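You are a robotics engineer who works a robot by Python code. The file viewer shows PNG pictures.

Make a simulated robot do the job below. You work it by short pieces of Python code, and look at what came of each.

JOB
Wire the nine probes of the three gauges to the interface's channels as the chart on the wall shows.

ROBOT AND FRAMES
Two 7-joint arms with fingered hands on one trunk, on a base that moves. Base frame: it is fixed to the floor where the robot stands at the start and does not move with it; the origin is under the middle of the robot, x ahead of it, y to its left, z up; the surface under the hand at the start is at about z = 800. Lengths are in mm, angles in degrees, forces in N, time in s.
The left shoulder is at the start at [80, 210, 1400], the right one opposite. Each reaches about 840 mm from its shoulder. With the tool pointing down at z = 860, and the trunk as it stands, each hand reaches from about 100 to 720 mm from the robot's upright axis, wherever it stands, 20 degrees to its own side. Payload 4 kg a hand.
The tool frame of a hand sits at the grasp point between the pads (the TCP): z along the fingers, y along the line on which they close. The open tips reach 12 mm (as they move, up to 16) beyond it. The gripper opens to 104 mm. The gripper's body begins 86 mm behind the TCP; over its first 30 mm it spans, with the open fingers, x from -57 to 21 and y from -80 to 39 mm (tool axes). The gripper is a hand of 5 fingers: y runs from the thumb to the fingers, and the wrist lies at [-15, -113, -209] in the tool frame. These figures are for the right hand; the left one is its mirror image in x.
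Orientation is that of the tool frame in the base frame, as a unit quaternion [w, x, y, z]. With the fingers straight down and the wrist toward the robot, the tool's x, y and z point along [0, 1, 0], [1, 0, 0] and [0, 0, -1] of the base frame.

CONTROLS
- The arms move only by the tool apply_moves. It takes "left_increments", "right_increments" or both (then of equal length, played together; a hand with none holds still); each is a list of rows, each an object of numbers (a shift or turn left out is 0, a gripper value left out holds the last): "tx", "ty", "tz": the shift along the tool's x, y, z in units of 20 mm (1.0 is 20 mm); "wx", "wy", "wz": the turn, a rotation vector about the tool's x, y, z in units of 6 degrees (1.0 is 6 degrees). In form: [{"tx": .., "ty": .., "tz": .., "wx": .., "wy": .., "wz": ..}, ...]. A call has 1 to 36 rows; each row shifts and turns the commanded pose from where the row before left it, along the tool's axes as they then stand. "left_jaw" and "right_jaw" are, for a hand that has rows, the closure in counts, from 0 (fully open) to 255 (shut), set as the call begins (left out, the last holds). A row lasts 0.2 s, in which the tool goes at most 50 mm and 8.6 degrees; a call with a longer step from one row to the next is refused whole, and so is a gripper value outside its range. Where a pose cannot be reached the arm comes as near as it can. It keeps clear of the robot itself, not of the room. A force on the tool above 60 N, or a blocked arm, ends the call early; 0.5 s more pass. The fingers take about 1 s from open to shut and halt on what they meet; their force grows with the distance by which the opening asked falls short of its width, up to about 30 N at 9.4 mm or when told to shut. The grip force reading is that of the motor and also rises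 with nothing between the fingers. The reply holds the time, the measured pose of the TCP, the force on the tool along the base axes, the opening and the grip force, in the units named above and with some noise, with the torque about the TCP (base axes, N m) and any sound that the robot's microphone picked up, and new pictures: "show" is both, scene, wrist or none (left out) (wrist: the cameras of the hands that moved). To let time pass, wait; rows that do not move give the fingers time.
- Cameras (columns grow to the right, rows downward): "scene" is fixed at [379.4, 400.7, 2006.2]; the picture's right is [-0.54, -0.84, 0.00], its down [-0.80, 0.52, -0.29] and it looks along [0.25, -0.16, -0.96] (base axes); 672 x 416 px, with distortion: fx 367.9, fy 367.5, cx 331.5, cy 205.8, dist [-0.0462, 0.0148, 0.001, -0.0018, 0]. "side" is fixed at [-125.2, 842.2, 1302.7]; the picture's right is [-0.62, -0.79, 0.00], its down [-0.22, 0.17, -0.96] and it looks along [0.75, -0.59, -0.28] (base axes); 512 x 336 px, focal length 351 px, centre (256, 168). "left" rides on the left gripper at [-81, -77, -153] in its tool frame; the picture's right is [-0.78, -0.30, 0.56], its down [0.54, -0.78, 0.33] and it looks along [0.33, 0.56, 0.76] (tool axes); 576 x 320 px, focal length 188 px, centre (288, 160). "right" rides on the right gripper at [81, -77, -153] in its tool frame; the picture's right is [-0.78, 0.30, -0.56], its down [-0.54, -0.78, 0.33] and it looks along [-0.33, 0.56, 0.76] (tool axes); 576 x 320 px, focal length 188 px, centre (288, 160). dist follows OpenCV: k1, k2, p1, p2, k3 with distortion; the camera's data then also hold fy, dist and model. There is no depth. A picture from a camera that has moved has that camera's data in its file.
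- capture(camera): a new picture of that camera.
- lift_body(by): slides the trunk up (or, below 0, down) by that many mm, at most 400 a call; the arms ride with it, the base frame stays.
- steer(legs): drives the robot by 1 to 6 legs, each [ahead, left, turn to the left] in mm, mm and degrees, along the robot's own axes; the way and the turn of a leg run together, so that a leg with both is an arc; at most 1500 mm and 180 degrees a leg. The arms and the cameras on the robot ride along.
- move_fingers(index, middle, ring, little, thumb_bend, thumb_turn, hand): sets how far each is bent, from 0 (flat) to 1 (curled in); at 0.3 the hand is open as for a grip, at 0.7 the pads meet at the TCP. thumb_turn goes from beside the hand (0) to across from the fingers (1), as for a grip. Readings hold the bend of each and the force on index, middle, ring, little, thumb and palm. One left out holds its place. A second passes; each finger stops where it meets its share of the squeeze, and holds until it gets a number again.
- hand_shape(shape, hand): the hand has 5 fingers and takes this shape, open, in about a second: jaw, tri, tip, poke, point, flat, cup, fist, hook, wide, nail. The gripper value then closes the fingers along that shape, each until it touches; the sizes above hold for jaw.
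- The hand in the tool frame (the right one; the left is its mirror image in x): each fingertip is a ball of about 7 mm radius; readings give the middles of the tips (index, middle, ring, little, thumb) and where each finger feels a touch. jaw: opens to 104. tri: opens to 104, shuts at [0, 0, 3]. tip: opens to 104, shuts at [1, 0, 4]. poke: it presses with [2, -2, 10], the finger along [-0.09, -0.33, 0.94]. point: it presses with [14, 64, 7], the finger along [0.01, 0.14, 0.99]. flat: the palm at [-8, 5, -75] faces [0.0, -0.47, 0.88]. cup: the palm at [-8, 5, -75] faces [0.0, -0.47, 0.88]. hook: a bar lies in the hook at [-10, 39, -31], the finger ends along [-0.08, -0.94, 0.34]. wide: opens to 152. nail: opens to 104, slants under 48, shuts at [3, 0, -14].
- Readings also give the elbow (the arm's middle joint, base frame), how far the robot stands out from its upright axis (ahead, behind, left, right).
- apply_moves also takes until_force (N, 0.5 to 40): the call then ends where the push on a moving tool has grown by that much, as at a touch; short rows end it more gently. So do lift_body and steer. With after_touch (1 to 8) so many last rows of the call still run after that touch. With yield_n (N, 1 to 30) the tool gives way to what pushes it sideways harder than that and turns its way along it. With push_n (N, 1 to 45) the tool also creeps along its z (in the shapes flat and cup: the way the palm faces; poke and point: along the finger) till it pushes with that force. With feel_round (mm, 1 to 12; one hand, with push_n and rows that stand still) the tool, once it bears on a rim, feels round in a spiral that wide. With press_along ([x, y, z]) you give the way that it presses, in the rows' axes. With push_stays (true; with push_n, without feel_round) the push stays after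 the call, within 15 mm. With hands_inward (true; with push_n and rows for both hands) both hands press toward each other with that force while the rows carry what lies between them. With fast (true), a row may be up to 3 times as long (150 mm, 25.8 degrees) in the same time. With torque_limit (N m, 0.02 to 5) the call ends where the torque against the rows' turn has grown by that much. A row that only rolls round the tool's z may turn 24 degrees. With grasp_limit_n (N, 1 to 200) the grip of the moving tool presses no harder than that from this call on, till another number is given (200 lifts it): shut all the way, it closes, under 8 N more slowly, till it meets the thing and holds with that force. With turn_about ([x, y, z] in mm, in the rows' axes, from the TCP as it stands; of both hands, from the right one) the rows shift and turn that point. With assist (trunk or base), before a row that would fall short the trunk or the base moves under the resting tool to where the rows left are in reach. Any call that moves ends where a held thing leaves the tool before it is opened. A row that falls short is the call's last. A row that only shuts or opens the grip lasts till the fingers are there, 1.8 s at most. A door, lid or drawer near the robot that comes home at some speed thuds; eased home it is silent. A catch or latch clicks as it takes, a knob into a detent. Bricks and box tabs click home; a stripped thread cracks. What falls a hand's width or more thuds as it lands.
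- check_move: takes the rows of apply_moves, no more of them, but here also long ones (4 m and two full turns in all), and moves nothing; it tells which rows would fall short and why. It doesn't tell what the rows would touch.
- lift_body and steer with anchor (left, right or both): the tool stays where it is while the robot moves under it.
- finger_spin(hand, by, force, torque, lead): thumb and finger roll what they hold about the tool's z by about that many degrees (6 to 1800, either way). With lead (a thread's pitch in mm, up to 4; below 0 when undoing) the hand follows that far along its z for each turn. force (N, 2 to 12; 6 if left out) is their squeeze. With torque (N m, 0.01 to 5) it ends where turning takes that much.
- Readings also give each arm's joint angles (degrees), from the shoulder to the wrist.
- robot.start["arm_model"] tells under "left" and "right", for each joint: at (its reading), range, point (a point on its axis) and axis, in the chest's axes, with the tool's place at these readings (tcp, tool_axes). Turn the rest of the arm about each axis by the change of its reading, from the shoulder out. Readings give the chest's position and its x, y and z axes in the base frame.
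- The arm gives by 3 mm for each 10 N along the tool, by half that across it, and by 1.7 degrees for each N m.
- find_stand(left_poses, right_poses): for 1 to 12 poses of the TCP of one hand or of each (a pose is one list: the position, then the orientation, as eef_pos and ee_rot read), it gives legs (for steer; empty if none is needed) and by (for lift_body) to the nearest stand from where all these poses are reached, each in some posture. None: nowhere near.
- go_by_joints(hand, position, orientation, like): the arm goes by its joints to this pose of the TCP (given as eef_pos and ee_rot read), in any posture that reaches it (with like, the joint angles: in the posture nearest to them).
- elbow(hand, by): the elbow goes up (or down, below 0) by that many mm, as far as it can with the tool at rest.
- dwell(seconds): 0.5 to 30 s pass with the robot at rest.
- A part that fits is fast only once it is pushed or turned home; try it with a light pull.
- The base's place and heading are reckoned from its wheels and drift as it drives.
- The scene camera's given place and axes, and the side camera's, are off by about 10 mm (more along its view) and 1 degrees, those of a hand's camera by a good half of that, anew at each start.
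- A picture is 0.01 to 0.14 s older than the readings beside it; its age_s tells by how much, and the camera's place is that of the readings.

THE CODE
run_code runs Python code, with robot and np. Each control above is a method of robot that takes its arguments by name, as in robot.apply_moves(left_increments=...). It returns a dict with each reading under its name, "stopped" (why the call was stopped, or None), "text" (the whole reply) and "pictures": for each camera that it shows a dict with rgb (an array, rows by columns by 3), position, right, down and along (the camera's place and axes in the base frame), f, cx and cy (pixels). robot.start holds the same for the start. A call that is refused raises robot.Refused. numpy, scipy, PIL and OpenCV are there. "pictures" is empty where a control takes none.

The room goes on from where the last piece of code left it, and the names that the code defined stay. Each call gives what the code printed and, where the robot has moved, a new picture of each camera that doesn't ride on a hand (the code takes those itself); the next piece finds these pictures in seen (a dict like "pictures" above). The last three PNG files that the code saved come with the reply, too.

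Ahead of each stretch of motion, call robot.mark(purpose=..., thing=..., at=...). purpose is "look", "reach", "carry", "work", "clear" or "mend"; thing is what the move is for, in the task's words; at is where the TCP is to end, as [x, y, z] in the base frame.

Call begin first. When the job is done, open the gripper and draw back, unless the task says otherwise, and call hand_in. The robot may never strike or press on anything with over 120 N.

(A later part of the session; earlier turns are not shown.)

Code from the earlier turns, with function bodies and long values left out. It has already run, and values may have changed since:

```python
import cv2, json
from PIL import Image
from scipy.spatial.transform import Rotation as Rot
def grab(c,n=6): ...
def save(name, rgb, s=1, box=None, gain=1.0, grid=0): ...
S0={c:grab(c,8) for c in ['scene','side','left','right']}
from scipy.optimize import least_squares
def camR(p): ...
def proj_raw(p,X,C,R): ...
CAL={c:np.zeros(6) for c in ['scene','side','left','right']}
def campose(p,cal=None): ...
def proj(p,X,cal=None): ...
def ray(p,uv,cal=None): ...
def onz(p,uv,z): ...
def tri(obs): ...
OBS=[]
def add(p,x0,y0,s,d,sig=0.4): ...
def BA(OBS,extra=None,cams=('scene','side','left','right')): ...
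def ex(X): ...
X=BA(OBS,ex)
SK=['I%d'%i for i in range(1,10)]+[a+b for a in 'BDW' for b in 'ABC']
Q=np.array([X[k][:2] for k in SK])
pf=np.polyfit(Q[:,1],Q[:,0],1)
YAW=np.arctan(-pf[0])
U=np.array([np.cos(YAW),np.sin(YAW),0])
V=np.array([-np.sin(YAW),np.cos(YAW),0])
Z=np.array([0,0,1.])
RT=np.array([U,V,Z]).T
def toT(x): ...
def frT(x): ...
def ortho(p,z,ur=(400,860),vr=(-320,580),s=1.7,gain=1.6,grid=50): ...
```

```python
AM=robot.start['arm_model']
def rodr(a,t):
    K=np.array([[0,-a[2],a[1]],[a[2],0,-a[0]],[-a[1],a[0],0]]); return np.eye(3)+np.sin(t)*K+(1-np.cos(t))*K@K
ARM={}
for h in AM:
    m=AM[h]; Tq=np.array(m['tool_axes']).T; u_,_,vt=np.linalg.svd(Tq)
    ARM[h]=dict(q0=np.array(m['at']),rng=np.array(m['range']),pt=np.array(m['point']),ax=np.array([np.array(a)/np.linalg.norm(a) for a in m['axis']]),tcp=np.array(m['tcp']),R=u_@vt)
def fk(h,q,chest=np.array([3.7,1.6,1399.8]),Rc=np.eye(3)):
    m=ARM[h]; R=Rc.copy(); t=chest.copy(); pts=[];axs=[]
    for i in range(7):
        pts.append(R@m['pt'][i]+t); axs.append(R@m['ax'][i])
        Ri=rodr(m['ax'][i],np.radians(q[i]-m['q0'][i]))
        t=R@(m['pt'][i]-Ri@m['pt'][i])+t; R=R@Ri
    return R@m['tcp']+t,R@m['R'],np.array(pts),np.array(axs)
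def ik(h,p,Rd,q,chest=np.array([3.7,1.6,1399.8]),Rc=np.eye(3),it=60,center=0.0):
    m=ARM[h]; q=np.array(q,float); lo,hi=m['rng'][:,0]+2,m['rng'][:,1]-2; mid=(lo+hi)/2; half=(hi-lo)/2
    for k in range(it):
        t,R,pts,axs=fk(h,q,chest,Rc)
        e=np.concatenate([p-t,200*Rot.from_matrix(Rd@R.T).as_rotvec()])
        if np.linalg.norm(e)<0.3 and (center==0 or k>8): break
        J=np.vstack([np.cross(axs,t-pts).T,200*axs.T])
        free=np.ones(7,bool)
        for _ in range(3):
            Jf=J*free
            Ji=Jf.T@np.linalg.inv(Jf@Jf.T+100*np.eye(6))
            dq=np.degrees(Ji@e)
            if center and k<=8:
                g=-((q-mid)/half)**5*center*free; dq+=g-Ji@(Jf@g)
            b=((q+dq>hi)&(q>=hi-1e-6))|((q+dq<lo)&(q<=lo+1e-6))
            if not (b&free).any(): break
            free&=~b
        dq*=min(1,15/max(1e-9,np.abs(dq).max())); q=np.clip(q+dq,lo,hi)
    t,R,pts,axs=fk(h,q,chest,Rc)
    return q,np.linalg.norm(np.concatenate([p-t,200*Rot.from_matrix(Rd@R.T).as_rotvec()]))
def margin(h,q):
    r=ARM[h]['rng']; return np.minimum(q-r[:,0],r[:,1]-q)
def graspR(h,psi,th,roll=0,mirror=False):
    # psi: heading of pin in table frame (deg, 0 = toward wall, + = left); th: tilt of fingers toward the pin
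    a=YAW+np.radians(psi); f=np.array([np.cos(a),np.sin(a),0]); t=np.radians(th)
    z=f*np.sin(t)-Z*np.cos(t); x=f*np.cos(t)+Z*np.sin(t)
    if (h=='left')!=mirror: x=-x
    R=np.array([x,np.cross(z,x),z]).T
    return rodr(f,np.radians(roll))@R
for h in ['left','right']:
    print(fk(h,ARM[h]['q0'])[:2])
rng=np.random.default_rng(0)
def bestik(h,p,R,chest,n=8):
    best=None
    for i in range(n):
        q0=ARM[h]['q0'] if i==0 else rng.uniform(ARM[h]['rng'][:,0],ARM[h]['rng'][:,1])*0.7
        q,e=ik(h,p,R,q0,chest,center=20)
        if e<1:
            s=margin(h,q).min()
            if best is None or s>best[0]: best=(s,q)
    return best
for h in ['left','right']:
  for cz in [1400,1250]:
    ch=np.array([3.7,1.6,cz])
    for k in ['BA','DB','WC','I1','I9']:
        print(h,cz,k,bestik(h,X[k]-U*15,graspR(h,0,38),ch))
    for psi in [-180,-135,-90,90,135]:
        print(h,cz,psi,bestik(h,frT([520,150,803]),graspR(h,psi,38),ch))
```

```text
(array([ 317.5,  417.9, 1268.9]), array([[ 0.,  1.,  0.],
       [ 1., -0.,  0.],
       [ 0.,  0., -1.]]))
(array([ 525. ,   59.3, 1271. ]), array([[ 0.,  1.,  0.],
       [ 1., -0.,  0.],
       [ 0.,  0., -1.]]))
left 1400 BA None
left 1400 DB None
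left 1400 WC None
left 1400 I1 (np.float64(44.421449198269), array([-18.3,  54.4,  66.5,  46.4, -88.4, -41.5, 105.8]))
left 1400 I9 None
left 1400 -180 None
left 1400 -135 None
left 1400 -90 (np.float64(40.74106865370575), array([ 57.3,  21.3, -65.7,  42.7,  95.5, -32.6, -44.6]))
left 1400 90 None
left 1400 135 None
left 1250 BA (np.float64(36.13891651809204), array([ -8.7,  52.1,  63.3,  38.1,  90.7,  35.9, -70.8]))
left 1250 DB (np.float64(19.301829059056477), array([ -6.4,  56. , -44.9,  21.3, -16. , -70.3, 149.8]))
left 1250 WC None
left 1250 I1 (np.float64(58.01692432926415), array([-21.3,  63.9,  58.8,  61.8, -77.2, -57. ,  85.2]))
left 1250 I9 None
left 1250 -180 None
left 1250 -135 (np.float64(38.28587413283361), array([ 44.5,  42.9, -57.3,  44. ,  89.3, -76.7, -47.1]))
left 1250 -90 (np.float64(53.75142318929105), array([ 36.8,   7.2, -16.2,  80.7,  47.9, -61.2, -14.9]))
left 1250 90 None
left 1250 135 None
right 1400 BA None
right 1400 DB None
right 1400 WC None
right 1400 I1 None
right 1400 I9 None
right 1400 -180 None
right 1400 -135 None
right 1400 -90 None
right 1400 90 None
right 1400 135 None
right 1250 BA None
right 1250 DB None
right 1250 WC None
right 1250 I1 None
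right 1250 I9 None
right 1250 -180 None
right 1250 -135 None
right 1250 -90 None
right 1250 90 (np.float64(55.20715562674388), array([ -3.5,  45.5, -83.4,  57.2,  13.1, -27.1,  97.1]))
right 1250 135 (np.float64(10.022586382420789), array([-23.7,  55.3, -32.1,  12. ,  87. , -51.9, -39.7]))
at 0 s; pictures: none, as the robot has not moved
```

```python
# plug body centres (u,v) and headings from the top-down maps
def o2t(x,y): return np.array([860-(y%782)/1.7,580-x/1.7])
PL={}
for k,(e,t) in dict(L1a=((214,188),(204,108)),L1b=((302,178),(292,95)),L2a=((390,243),(468,212)),L2b=((444,329),(518,298)),L3a=((430,558),(459,638)),L3b=((365,588),(397,665)),L4a=((206,523),(193,608)),L4b=((278,547),(243,625)),M1a=((585,467),(534,537)),M1b=((647,516),(593,584)),M2a=((831,591),(816,675)),M2b=((908,614),(885,695)),M3a=((996,473),(1066,517)),M3b=((946,519),(1016,567)),R1a=((1186,380),(1154,464)),R1b=((1256,404),(1222,484)),R2a=((1327,509),(1343,592)),R2b=((1407,490),(1412,578))).items():
    e=o2t(*e);t=o2t(*t); d=(t-e)/np.linalg.norm(t-e); c=(e+t)/2-d*2.5
    PL[k]=(c,np.degrees(np.arctan2(d[1],d[0]))); print(k,c,round(PL[k][1]),round(np.linalg.norm(t-e)))
def track(h,q,poses,ch,Rc):
    worst=99;emax=0;qs=[]
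    for p,R in poses:
        q,e=ik(h,p,R,q,ch,Rc,center=6,it=25); worst=min(worst,margin(h,q).min()); emax=max(emax,e); qs.append(q)
    return q,worst,emax,qs
def trial(h,k,sock,ch,Rc,th=38,mirror=False):
    sgn=1 if h=='right' else -1
    q=np.array([10,40,-50,80,20,-40,60.])
    if h=='right': q=np.array([10,40,-50,80,20,-40,60.])
    c,psi=PL[k]
    if psi*sgn<-60: psi+=360*sgn
    pm=frT([560,128,880]); q,e=ik(h,pm,graspR(h,60*sgn,th,0,mirror),q,ch,Rc,center=10)
    pp=frT([c[0],c[1],802]); 
    a=track(h,q,[(pm+(pp-pm)*s,graspR(h,60*sgn+(psi-60*sgn)*s,th,0,mirror)) for s in np.linspace(0,1,7)[1:]],ch,Rc)
    return a
for u0,cz in [(120,1200),(200,1200),(200,1300),(260,1250)]:
    ch=frT([u0,128,cz]); print('stand',u0,cz)
    for k in PL:
        s=k+' %4d '%PL[k][1]
        for h in ['left','right']:
            q,w,e,_=trial(h,k,None,ch,RT)
            s+=' | %s m%3d e%3d %s'%(h[0],w,e,np.round(q).astype(int)) if e<2 else ' | %s  -- e%3d'%(h[0],e)+' '*32
        print(s)
```

```text
L1a [770.5 456.7] 7 47
L1b [777.2 405. ] 7 49
L2a [725.3 330. ] -68 49
L2b [674.6 299.4] -67 47
L3a [510.6 319.4] -160 50
L3b [493.8 356.8] -157 49
L4a [529.8 462.3] 171 51
L4b [517.6 425.7] 156 50
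M1a [566.7 249.4] 144 51
M1b [538.4 213.7] 142 51
M2a [490.1  95.1] 170 50
M2b [477.4  52. ] 164 50
M3a [570.2 -24.4] -122 49
M3b [542.   5.] -124 50
R1a [ 614.1 -109.1] 159 53
R1b [ 601.1 -149.8] 157 51
R2a [ 538.6 -204.8] -169 50
R2b [ 548.4 -249. ] -177 52
stand 120 1200
L1a    7  | l m 36 e  0 [ 13  35 -27  56 -34 -72 129] | r  -- e139                                
L1b    6  | l m 37 e  0 [  6  37 -27  53 -34 -75 134] | r  -- e114                                
L2a  -68  | l m 35 e  0 [ 35  22 -32  75  35 -48  22] | r  -- e171                                
L2b  -67  | l m 34 e  0 [ 34  10 -29  88  26 -50  25] | r  -- e135                                
L3a -160  | l m  5 e  0 [  40   33  -38   62   68 -110  -55] | r  -- e 28                                
L3b -157  | l m  4 e  0 [  51   34  -46   64   71 -110  -57] | r  -- e 37                                
L4a  171  | l m  2 e  0 [  33   64  -86   17  101 -113 -100] | r  -- e 41                                
L4b  155  | l m  2 e  0 [  32   64  -92   31  101 -113 -100] | r m 17 e  0 [-33  58 -46  19  94 -54 -31]
M1a  143  | l  -- e  5                                 | r m 36 e  0 [  4  39 -49  57  76 -62 -19]
M1b  141  | l m  2 e  0 [  -5   62  -67   16   88 -113  -94] | r m 34 e  0 [ 12  29 -47  70  67 -67 -16]
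M2a  169  | l m 18 e  0 [  2  47 -53  47  85 -96 -54] | r m 17 e  0 [ 21  32 -45  67  73 -97 -43]
M2b  164  | l m 20 e  0 [ -8  51 -53  39  88 -95 -56] | r m 11 e  0 [  28   24  -39   74   66 -104  -44]
M3a -122  | l m 36 e  0 [  7  31 -55  71  54 -47  13] | r  -- e  7                                
M3b -124  | l m 35 e  0 [ 12  23 -51  79  52 -54   6] | r m  2 e  0 [  -7   67 -105   16  113 -113 -109]
R1a  159  | l  -- e 95                                 | r m 11 e  0 [  24   60  -38   13   76 -102  -74]
R1b  156  | l  -- e106                                 | r m 10 e  0 [  29   60  -37   14   73 -104  -76]
R2a -169  | l  -- e 38                                 | r m  2 e  0 [  29   66  -95   11  109 -113 -104]
R2b -176  | l  -- e 76                                 | r  -- e 12                                
stand 200 1200
L1a    7  | l m 25 e  0 [ 29  21 -42  78 -34 -77 126] | r  -- e126                                
L1b    6  | l m 26 e  0 [ 22  25 -46  75 -33 -84 133] | r  -- e104                                
L2a  -68  | l m 24 e  0 [ 21   5  -5  92  31 -55  11] | r  -- e138                                
L2b  -67  | l m 23 e  0 [ 14  -6  -2 103  28 -52  16] | r  -- e103                                
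L3a -160  | l m  2 e  0 [  68   25  -64   81   72 -110  -52] | r m 18 e  0 [-34  57 -38  20  82 -89 -58]
L3b -157  | l m  2 e  0 [  81   30  -75   82   77 -109  -53] | r  -- e  2                                
L4a  171  | l m  2 e  0 [  57   59  -91   52   99 -110  -87] | r  -- e  6                                
L4b  155  | l m  2 e  0 [  53   60  -98   60   99 -109  -88] | r m 27 e  0 [-27  46 -51  48  79 -50 -10]
M1a  143  | l m  3 e  0 [  16   55  -79   47   94 -110  -80] | r m 25 e  0 [ -3  20 -31  77  56 -71 -14]
M1b  141  | l m  3 e  0 [  14   52  -76   53   91 -110  -74] | r m 24 e  0 [ -4  10 -21  88  50 -76 -16]
M2a  169  | l m  7 e  0 [  -7   25  -24   70   60 -107  -48] | r m  3 e  0 [  -6   11   -1   86   51 -111  -46]
M2b  164  | l m 12 e  0 [ -12   31  -30   64   65 -103  -47] | r m  2 e  0 [  21    6  -21   92   53 -113  -47]
M3a -122  | l m 26 e  0 [  0  12 -40  87  38 -54  13] | r m  3 e  0 [  12   64  -97   46  101 -111  -96]
M3b -124  | l m 24 e  0 [ -3   4 -29  94  38 -60   4] | r m  3 e  0 [  12   60  -93   53  100 -110  -87]
R1a  159  | l  -- e 56                                 | r m  3 e  0 [  38   40  -33   51   65 -112  -62]
R1b  156  | l  -- e 69                                 | r m  2 e  0 [  48   42  -43   50   72 -111  -64]
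R2a -169  | l  -- e  3                                 | r m  3 e  0 [  54   60  -92   50   99 -111  -88]
R2b -176  | l  -- e 42                                 | r m  3 e  0 [  54   62  -89   38   99 -112  -93]
stand 200 1300
L1a    7  | l m 26 e  0 [ 33  25 -57  59 -32 -67 145] | r  -- e158                                
L1b    6  | l  -- e121                                 | r  -- e139                                
L2a  -68  | l m 40 e  0 [  2   5  16  73  41 -41  -6] | r  -- e159                                
L2b  -67  | l m 38 e  0 [-10  -7  19  84  38 -35   5] | r  -- e126                                
L3a -160  | l  -- e 22                                 | r  -- e 21                                
L3b -157  | l m  4 e  0 [-103  -37   87   63   88  -89  -67] | r  -- e 32                                
L4a  171  | l  -- e 70                                 | r  -- e 38                                
L4b  155  | l m  2 e  0 [  40   42  -67   37   63 -112 -104] | r m 16 e  0 [-41  46 -35  19  89 -45 -39]
M1a  143  | l m  3 e  0 [ -10   46    3   17   17 -110 -105] | r m 42 e  0 [-20  18  -8  58  56 -63 -34]
M1b  141  | l m  2 e  0 [ -15   39   -1   28   24 -113 -100] | r m 41 e  0 [-26   9   5  69  52 -67 -34]
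M2a  169  | l m 13 e  0 [ -30   25   13   49   38 -102  -69] | r m 12 e  0 [ -36   13   37   67   37 -103  -66]
M2b  164  | l m 17 e  0 [-33  30   5  42  42 -98 -68] | r m  9 e  0 [ -48    9   59   73   35 -106  -69]
M3a -122  | l m 40 e  0 [-16  10 -22  68  47 -41  -6] | r m  2 e  0 [ -11   47  -20   16   24 -112 -118]
M3b -124  | l m 39 e  0 [-23   3  -8  75  47 -46 -13] | r m  2 e  0 [  -6   43  -44   27   50 -113 -106]
R1a  159  | l  -- e 83                                 | r m  8 e  0 [  15   43   32   25    9 -105  -88]
R1b  156  | l  -- e 95                                 | r m  5 e  0 [  20   44   36   24    3 -106  -92]
R2a -169  | l  -- e 36                                 | r m  2 e  0 [  35   45  -41   23   48 -112 -107]
R2b -176  | l  -- e 73                                 | r  -- e 83                                
stand 260 1250
L1a    7  | l m 23 e  0 [ 45   8 -53  82 -43 -69 129] | r  -- e114                                
L1b    6  | l m 23 e  0 [ 43  15 -68  80 -37 -80 140] | r  -- e 90                                
L2a  -68  | l m 26 e  0 [-27  -9  40  94  40 -45   7] | r  -- e125                                
L2b  -67  | l m 26 e  0 [-36 -25  32 102  32 -32  28] | r  -- e 92                                
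L3a -160  | l m  6 e  0 [-91 -42  71  84  92 -85 -56] | r m 25 e  0 [-44  44  -5  31  53 -90 -58]
L3b -157  | l m  6 e  0 [-83 -45  69  84  94 -88 -60] | r m 14 e  0 [-48  52  -9  16  58 -84 -61]
L4a  171  | l  -- e 23                                 | r m  6 e  0 [-50  57 -30   9  86 -56 -45]
L4b  155  | l  -- e 24                                 | r m 30 e  0 [-34  34 -38  51  66 -47 -11]
M1a  143  | l  -- e126                                 | r m 28 e  0 [-35   7   6  80  48 -69 -22]
M1b  141  | l  -- e109                                 | r m 27 e  0 [-48  -2  20  90  49 -68 -22]
M2a  169  | l m  3 e  0 [ -58   16   42   74   35 -111  -61] | r m 13 e  0 [-93  -8  77  89  57 -98 -48]
M2b  164  | l m  7 e  0 [ -55   19   28   68   38 -107  -59] | r m 17 e  0 [-89 -29  61  94  77 -81 -43]
M3a -122  | l m 29 e  0 [-28   0 -13  88  34 -46   7] | r  -- e122                                
M3b -124  | l m 28 e  0 [-40  -7   1  94  37 -48   2] | r  -- e116                                
R1a  159  | l  -- e 41                                 | r  -- e 43                                
R1b  156  | l  -- e 55                                 | r  -- e 25                                
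R2a -169  | l m 11 e  0 [-48  54 -30  14  85 -55 -41] | r  -- e 32                                
R2b -176  | l  -- e 34                                 | r  -- e 35
at 0 s; pictures: none, as the robot has not moved
```

```python
robot.mark(purpose='reach',thing='plug of a lead',at=[527,61,1269])
r=robot.hand_shape(shape='tip',hand='right')
print(r['text'])
p=grab('right',2); save('a.png',p['rgb'],2.5,None,1.6)
p=grab('side',3); save('b.png',p['rgb'],6,(220,0,400,120),1.6)
p=grab('left',2); save('c.png',p['rgb'],2.5,None,1.6)
print('wall right', [toT(onz(S0['scene'],uv,0)) for uv in [(445,236),(460,252),(500,254),(650,190)]])
print('base', [toT(onz(S0['scene'],uv,250)) for uv in [(392,352),(398,308),(437,285),(480,294),(507,332)]])
```

```text
time: 0.9
left_eef_pos: [319.6, 419.9, 1267.4]
left_ee_rot: [0.0, 0.707, 0.708, -0.002]
left_force: [0.2, 0.5, 0.0]
left_wrist_torque: [0.01, -0.01, 0.01]
left_width: 103.7
left_grasp_force: 0.1
left_shape: jaw
left_bend: [0.3, 0.3, 0.3, 0.3, 0.3, 0.97]
left_finger forces: [0.0, 0.1, 0.1, 0.1, 0.1, 0.0]
left_fingertips: [[-5.2, 58.4, 3.1], [10.7, 59.1, 4.3], [27.7, 60.0, -0.8], [43.3, 56.9, -18.8], [0.1, -59.0, 1.9]]
left_joint angles: [96.3, 57.3, -39.7, 119.8, 75.0, -109.1, -0.1]
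left_elbow: [40.8, 450.2, 1224.7]
right_eef_pos: [527.5, 61.0, 1269.7]
right_ee_rot: [-0.001, 0.707, 0.707, -0.002]
right_force: [-0.7, -0.9, -0.2]
right_wrist_torque: [0.01, -0.03, 0.0]
right_width: 103.2
right_grasp_force: 0.1
right_shape: tip
right_bend: [0.31, 0.9, 0.92, 0.92, 0.3, 0.97]
right_finger forces: [0.0, 0.0, 0.0, 0.0, 0.0, 0.0]
right_fingertips: [[0.9, 58.5, 2.6], [-8.5, -4.5, -41.6], [-24.8, -7.6, -49.8], [-36.0, -10.4, -54.9], [0.3, -58.0, 2.5]]
right_joint angles: [3.9, 95.9, -80.3, 82.5, 58.4, -92.1, 75.5]
right_elbow: [373.7, -249.7, 1428.3]
trunk travel left (down, up): [-775.0, 65.0]
robot x, y, heading: [4.0, 2.6, -0.2]
stands out: [594.0, 270.0, 522.0, 308.0]
chest position: [3.6, 1.6, 1399.8]
chest axes: [[1.0, 0.0, -0.0021], [0.0, 1.0, -0.0014], [0.0021, 0.0014, 1.0]]
wall right [array([ 384.7, -413.4,    0. ]), array([ 267.3, -415.3,    0. ]), array([ 118.5, -580.7,    0. ]), array([ -192.2, -1568.4,     0. ])]
base [array([157.1, 234.9, 250. ]), array([282.2,  87.8, 250. ]), array([ 244.3, -123.6,  250. ]), array([  86.2, -251.7,  250. ]), array([-112.3, -227.1,  250. ])]
at 1 s; pictures: scene, side, a.png, b.png, c.png
```

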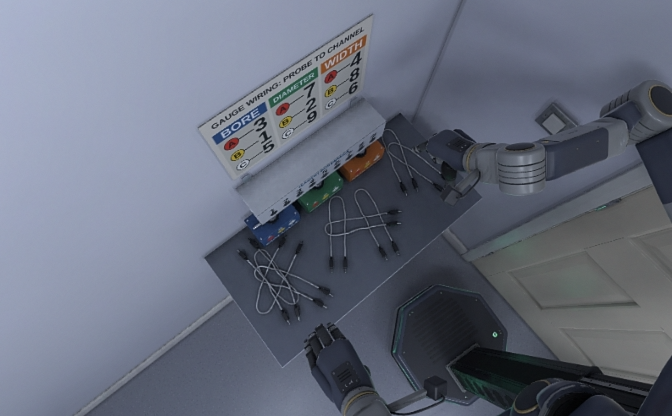

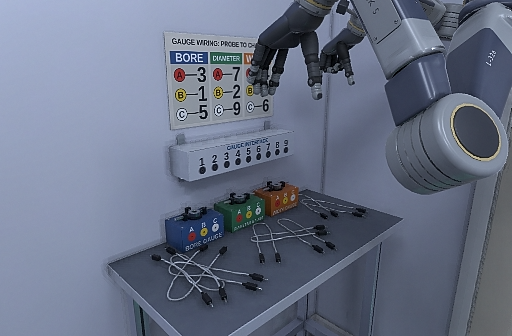

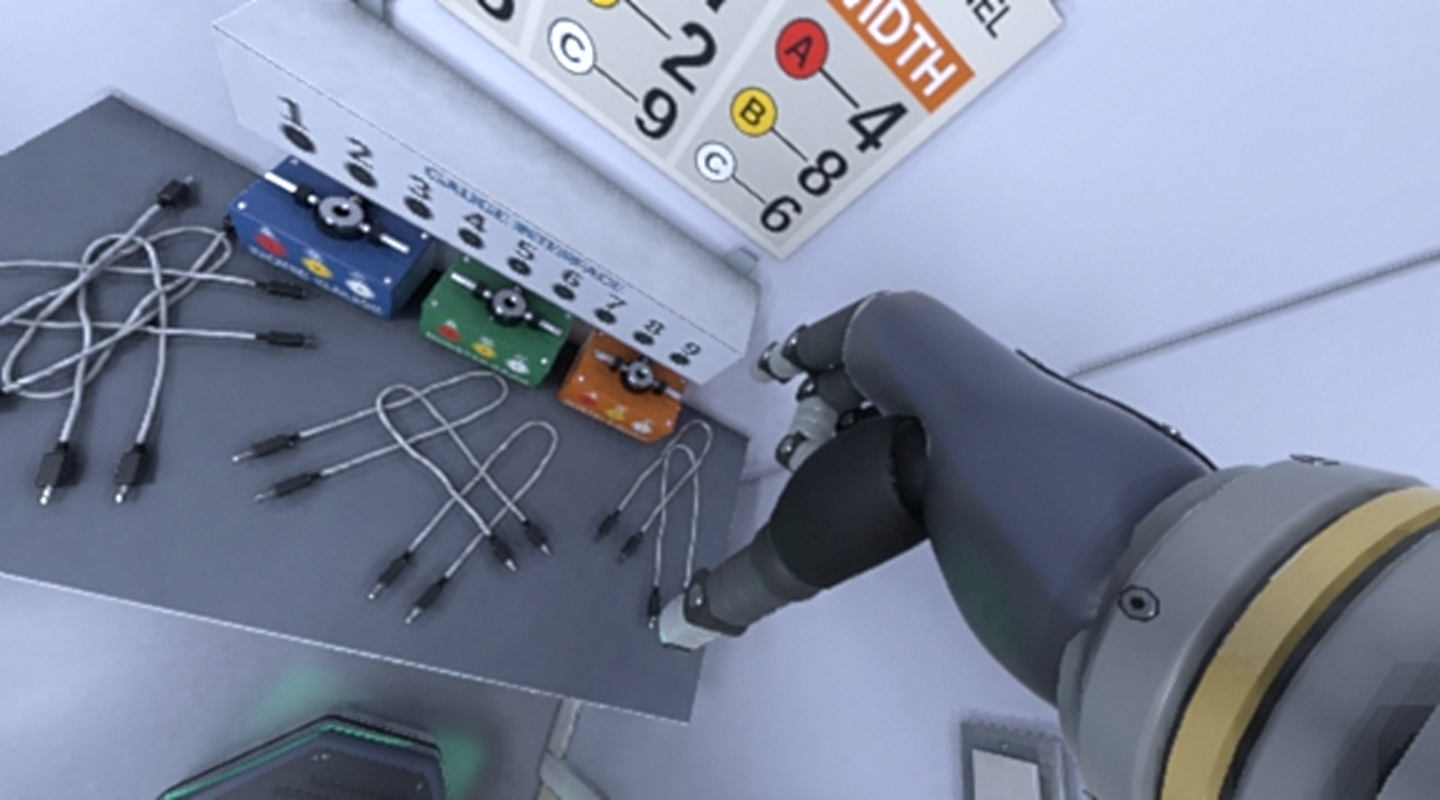

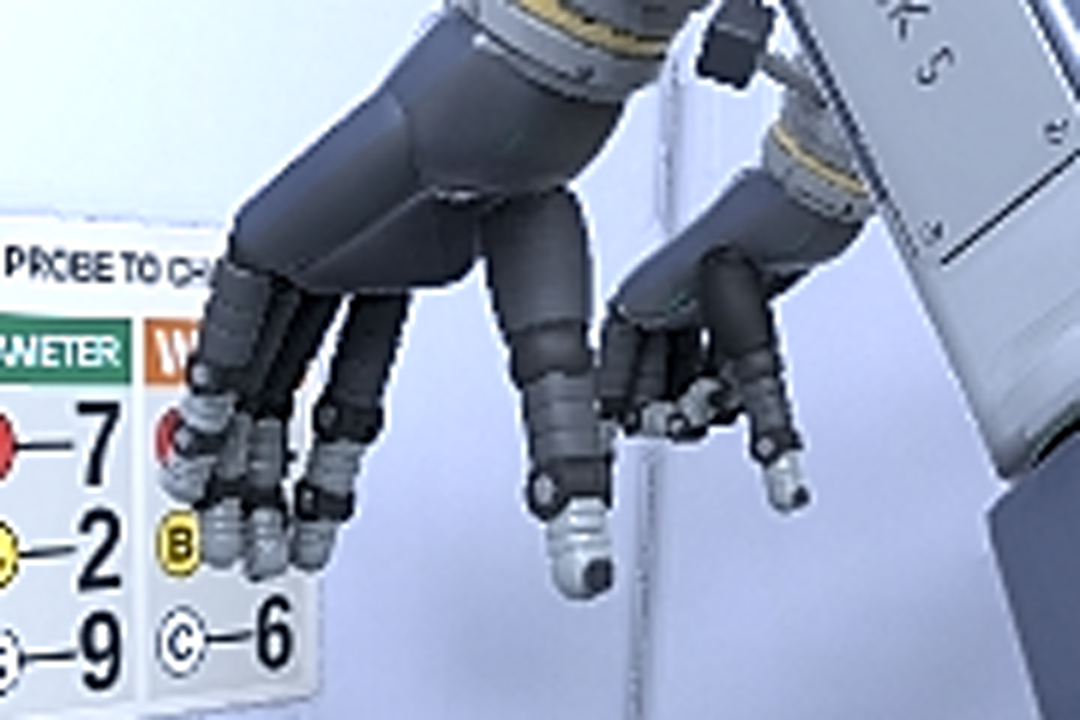

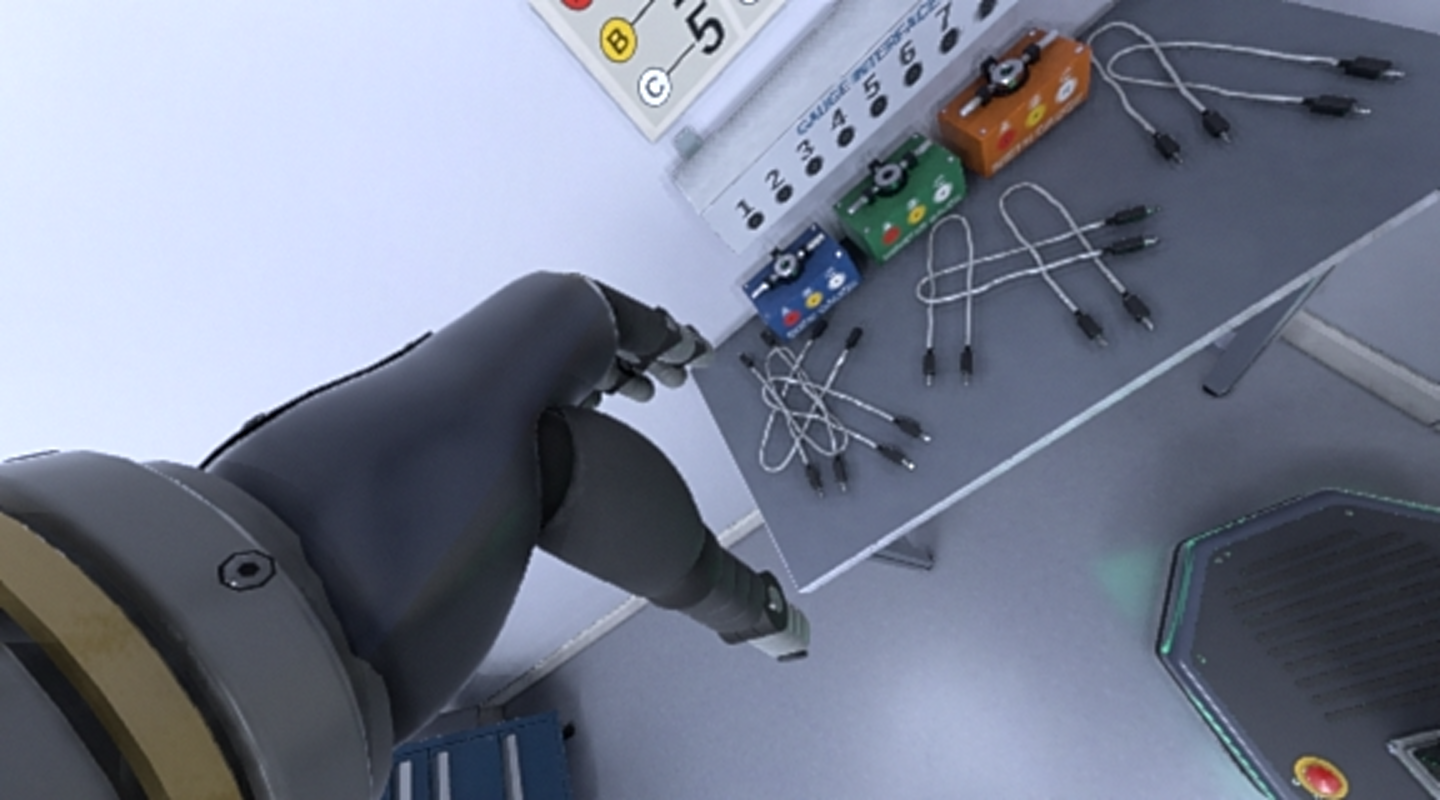

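```python
ST=dict(r)
LOG=[]
def upd(r):
    global ST
    ST={**ST,**{k:v for k,v in r.items() if k!='pictures'}}; LOG.append(r['text']); return r
def q2R(q): return Rot.from_quat([q[1],q[2],q[3],q[0]]).as_matrix()
def R2q(R): x=Rot.from_matrix(R).as_quat(); return [float(x[3]),float(x[0]),float(x[1]),float(x[2])]
def pose(h): return np.array(ST[h+'_eef_pos'],float),q2R(ST[h+'_ee_rot'])
def chest(): return np.array(ST['chest position'],float),np.array(ST['chest axes'],float).T
x0,y0,h0=ST['robot x, y, heading']
tgt=frT([160,90,0]); d=tgt[:2]-[x0,y0]; turn=np.degrees(YAW)-h0
# the leg is an arc: express the way in the mean heading
a=np.radians(h0+turn/2); leg=[float(d[0]*np.cos(a)+d[1]*np.sin(a)),float(-d[0]*np.sin(a)+d[1]*np.cos(a)),float(turn)]
print(leg)
robot.mark(purpose='reach',thing='plug of a lead',at=[float(v) for v in frT([570,-24,803])])
r=upd(robot.steer(legs=[leg])); print(r['text'])
```

```text
[150.78106437606104, 96.11288611801434, 6.190109675972501]
time: 2.6
left_eef_pos: [412.2, 548.7, 1268.1]
left_ee_rot: [0.0, 0.669, 0.743, 0.001]
left_force: [0.5, -1.1, 1.4]
left_wrist_torque: [0.03, -0.01, 0.05]
left_width: 103.7
left_grasp_force: 0.0
left_shape: jaw
left_bend: [0.3, 0.3, 0.3, 0.3, 0.3, 0.97]
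left_finger forces: [0.1, 0.0, 0.1, 0.0, 0.0, 0.0]
left_fingertips: [[-5.2, 58.4, 3.1], [10.7, 59.1, 4.3], [27.7, 60.0, -0.8], [43.3, 56.9, -18.8], [0.1, -59.0, 1.9]]
left_joint angles: [96.5, 57.3, -39.6, 120.1, 75.2, -109.3, -0.1]
left_elbow: [133.9, 552.6, 1224.2]
right_eef_pos: [655.7, 212.6, 1272.3]
right_ee_rot: [0.0, 0.67, 0.742, 0.0]
right_force: [-0.5, -0.7, -0.1]
right_wrist_torque: [0.02, 0.02, 0.0]
right_width: 104.0
right_grasp_force: 0.0
right_shape: tip
right_bend: [0.3, 0.93, 0.95, 0.96, 0.3, 0.97]
right_finger forces: [0.0, 0.1, 0.0, 0.0, 0.0, 0.0]
right_fingertips: [[0.1, 59.2, 1.8], [-9.3, -3.6, -47.0], [-24.9, -7.2, -55.1], [-36.2, -8.2, -61.5], [-0.2, -59.8, 2.4]]
right_joint angles: [4.1, 95.9, -80.3, 82.9, 58.4, -92.3, 75.7]
right_elbow: [540.2, -110.9, 1427.8]
trunk travel left (down, up): [-775.0, 65.0]
robot x, y, heading: [142.3, 102.4, 6.1]
stands out: [590.0, 270.0, 519.0, 312.0]
chest position: [141.0, 99.2, 1400.3]
chest axes: [[0.9946, 0.1042, 0.0004], [-0.1042, 0.9946, 0.0009], [-0.0003, -0.001, 1.0]]
at 3 s; pictures: scene, side
```

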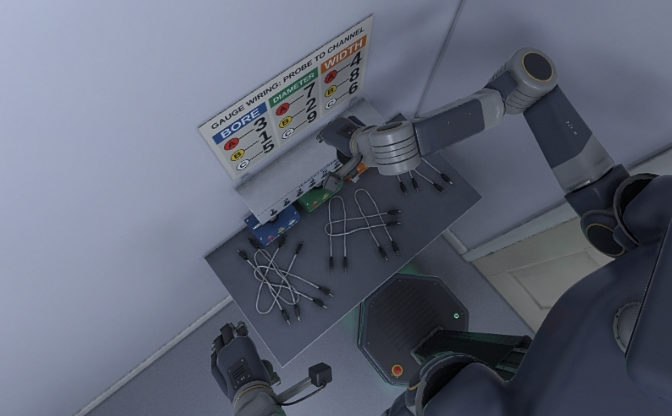

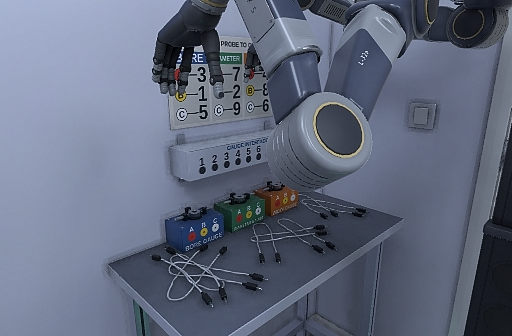

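```python
S1={c:grab(c,4) for c in ['left','right']}
save('a.png',S1['left']['rgb'],5,(280,0,576,320),1.7,20)
save('b.png',S1['right']['rgb'],5,(0,0,320,320),1.7,20)
from scipy.spatial.transform import Slerp
from scipy.interpolate import PchipInterpolator, CubicSpline
def W(h,u,v,z,psi,th,roll=0): return np.array([u,v,z,psi,th,roll],float)
def w2pose(h,w): return frT(w[:3]),graspR(h,w[3],w[4],w[5])
def pose2w(h,p,R,near=None):
    best=None
    g=np.array([0,30,0.]) if near is None else np.array(near[3:],float)
    for d in [0,90,-90,180]:
        s=least_squares(lambda a:np.concatenate([Rot.from_matrix(graspR(h,*a).T@R).as_rotvec(),1e-6*(a-g)]),g+[d,0,0])
        if s.cost<1e-6 and abs(s.x[1])<89 and abs(s.x[2])<80: best=s.x; break
    best[0]+=360*np.round((g[0]-best[0])/360)
    return np.concatenate([toT(p),best])
CW={}
def curw(h):
    p,R=pose(h); return pose2w(h,p,R,CW.get(h,np.array([0,0,0,-90 if h=='left' else 90,0,0.])))
def plan(h,ws,vmax=42,wmax=8.0,w0=None,n=None,ease=True):
    w0=CW[h] if w0 is None else w0
    P=np.array([w0]+list(ws))
    sc=np.array([1/vmax]*3+[1/wmax]*3)
    seg=np.maximum(np.linalg.norm(np.diff(P[:,:3],axis=0),axis=1)/vmax,np.linalg.norm(np.diff(P[:,3:],axis=0),axis=1)/wmax)+1e-3
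    t=np.concatenate([[0],np.cumsum(seg)])
    f=PchipInterpolator(t,P,axis=0) if len(P)>2 else (lambda s:P[0]+np.outer(s/t[-1],P[1]-P[0]))
    tt=np.linspace(0,t[-1],400); D=f(tt)
    Rs=Rot.from_matrix([graspR(h,*w[3:]) for w in D])
    ds=np.maximum(np.linalg.norm(np.diff(D[:,:3],axis=0),axis=1)/vmax,np.degrees((Rs[:-1].inv()*Rs[1:]).magnitude())/wmax)+1e-9
    s=np.concatenate([[0],np.cumsum(ds)])
    N=int(np.ceil(s[-1]+(1.0 if ease else 0))) if n is None else n
    N=max(N,1)
    wt=np.ones(N)
    if ease and N>=3: wt[0]=.55; wt[-1]=.45
    ss=np.cumsum(wt)/wt.sum()*s[-1]
    return f(np.interp(ss,s,tt))
def rows_of(h,D,w0=None):
    p,R=w2pose(h,CW[h] if w0 is None else w0); rows=[]
    for w in D:
        p1,R1=w2pose(h,w); t=R.T@(p1-p)/20; o=np.degrees(Rot.from_matrix(R.T@R1).as_rotvec())/6
        rows.append(dict(tx=float(t[0]),ty=float(t[1]),tz=float(t[2]),wx=float(o[0]),wy=float(o[1]),wz=float(o[2]))); p,R=p1,R1
    return rows
def sim(h,D,dz=0,q=None):
    q=np.array(ST[h+'_joint angles']) if q is None else q; ch,Rc=chest(); ch=ch+[0,0,dz]; out=[]
    for w in D:
        p,R=w2pose(h,w); q,e=ik(h,p,R,q,ch,Rc,center=4,it=25); pts=fk(h,q,ch,Rc)[2]
        out.append((q,e,toT(pts[3]),toT(pts[5])))
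    return out
for h in ['left','right']: CW[h]=curw(h); print(h,CW[h])
DR=plan('right',[W('right',530,-120,1190,80,15)])
DL=plan('left',[W('left',520,250,1190,-105,22),W('left',572,-15,1090,-122,36)])
print(len(DR),len(DL))
for h,D in [('right',DR),('left',DL)]:
    for o in sim(h,D)[::3]: print(h,o[0],round(o[1]),o[2],o[3])
    print(robot.check_move(**{h+'_increments':rows_of(h,D)}))
```

```text
left [ 467.2  502.7 1268.1  -90.    -0.1    0.1]
right [ 674.3  143.  1272.3   89.8    0.     0. ]
9 15
right [  7.6  95.4 -80.5  87.2  58.7 -91.9  77.7] 0 [ 521.2 -187.3 1425.7] [ 550.6  107.8 1475.5]
right [ 31.5  91.5 -81.5 113.2  58.3 -88.6  86.9] 0 [ 473.  -301.5 1405.1] [ 494.    -3.8 1441.8]
right [ 61.9  84.4 -85.8 131.8  54.4 -78.7  83.2] 0 [ 350.3 -400.7 1368.9] [ 435.4 -114.7 1406.1]
{'stopped': None, 'text': 'every row is in reach\nright fingertips at the last pose, as now bent (base frame): [[599.0, -66.0, 1186.0], [536.0, -83.0, 1231.0], [531.0, -100.0, 1235.0], [529.0, -112.0, 1238.0], [481.0, -58.0, 1186.0]]', 'every row is in reach': '', 'right fingertips at the last pose, as now bent (base frame)': [[599.0, -66.0, 1186.0], [536.0, -83.0, 1231.0], [531.0, -100.0, 1235.0], [529.0, -112.0, 1238.0], [481.0, -58.0, 1186.0]], 'pictures': {}}
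left [  96.4   56.8  -42.8  120.9   76.2 -106.9    2.3] 0 [ 187.3  532.3 1224.8] [ 358.5  506.8 1470.7]
left [ 91.4  51.1 -55.4 128.3  76.4 -98.8  15.2] 0 [ 206.   518.4 1204.3] [ 391.2  445.2 1429.7]
left [ 81.2  45.7 -71.1 129.4  67.1 -87.   25. ] 0 [ 241.7  503.1 1187.4] [ 431.2  374.1 1382. ]
left [ 64.   41.4 -80.9 121.5  56.7 -74.1  31.6] 0 [ 296.4  477.5 1174.6] [ 476.1  293.6 1330.6]
left [ 40.9  39.3 -79.1 105.1  53.5 -61.4  32.6] 0 [ 356.7  430.1 1167.2] [ 524.   205.4 1276.6]
{'stopped': None, 'text': 'every row is in reach\nleft fingertips at the last pose, as now bent (base frame): [[620.0, 14.0, 1091.0], [627.0, 26.0, 1080.0], [635.0, 40.0, 1073.0], [642.0, 62.0, 1080.0], [517.0, 71.0, 1088.0]]', 'every row is in reach': '', 'left fingertips at the last pose, as now bent (base frame)': [[620.0, 14.0, 1091.0], [627.0, 26.0, 1080.0], [635.0, 40.0, 1073.0], [642.0, 62.0, 1080.0], [517.0, 71.0, 1088.0]], 'pictures': {}}
at 3 s; pictures: scene, side, a.png, b.png
```

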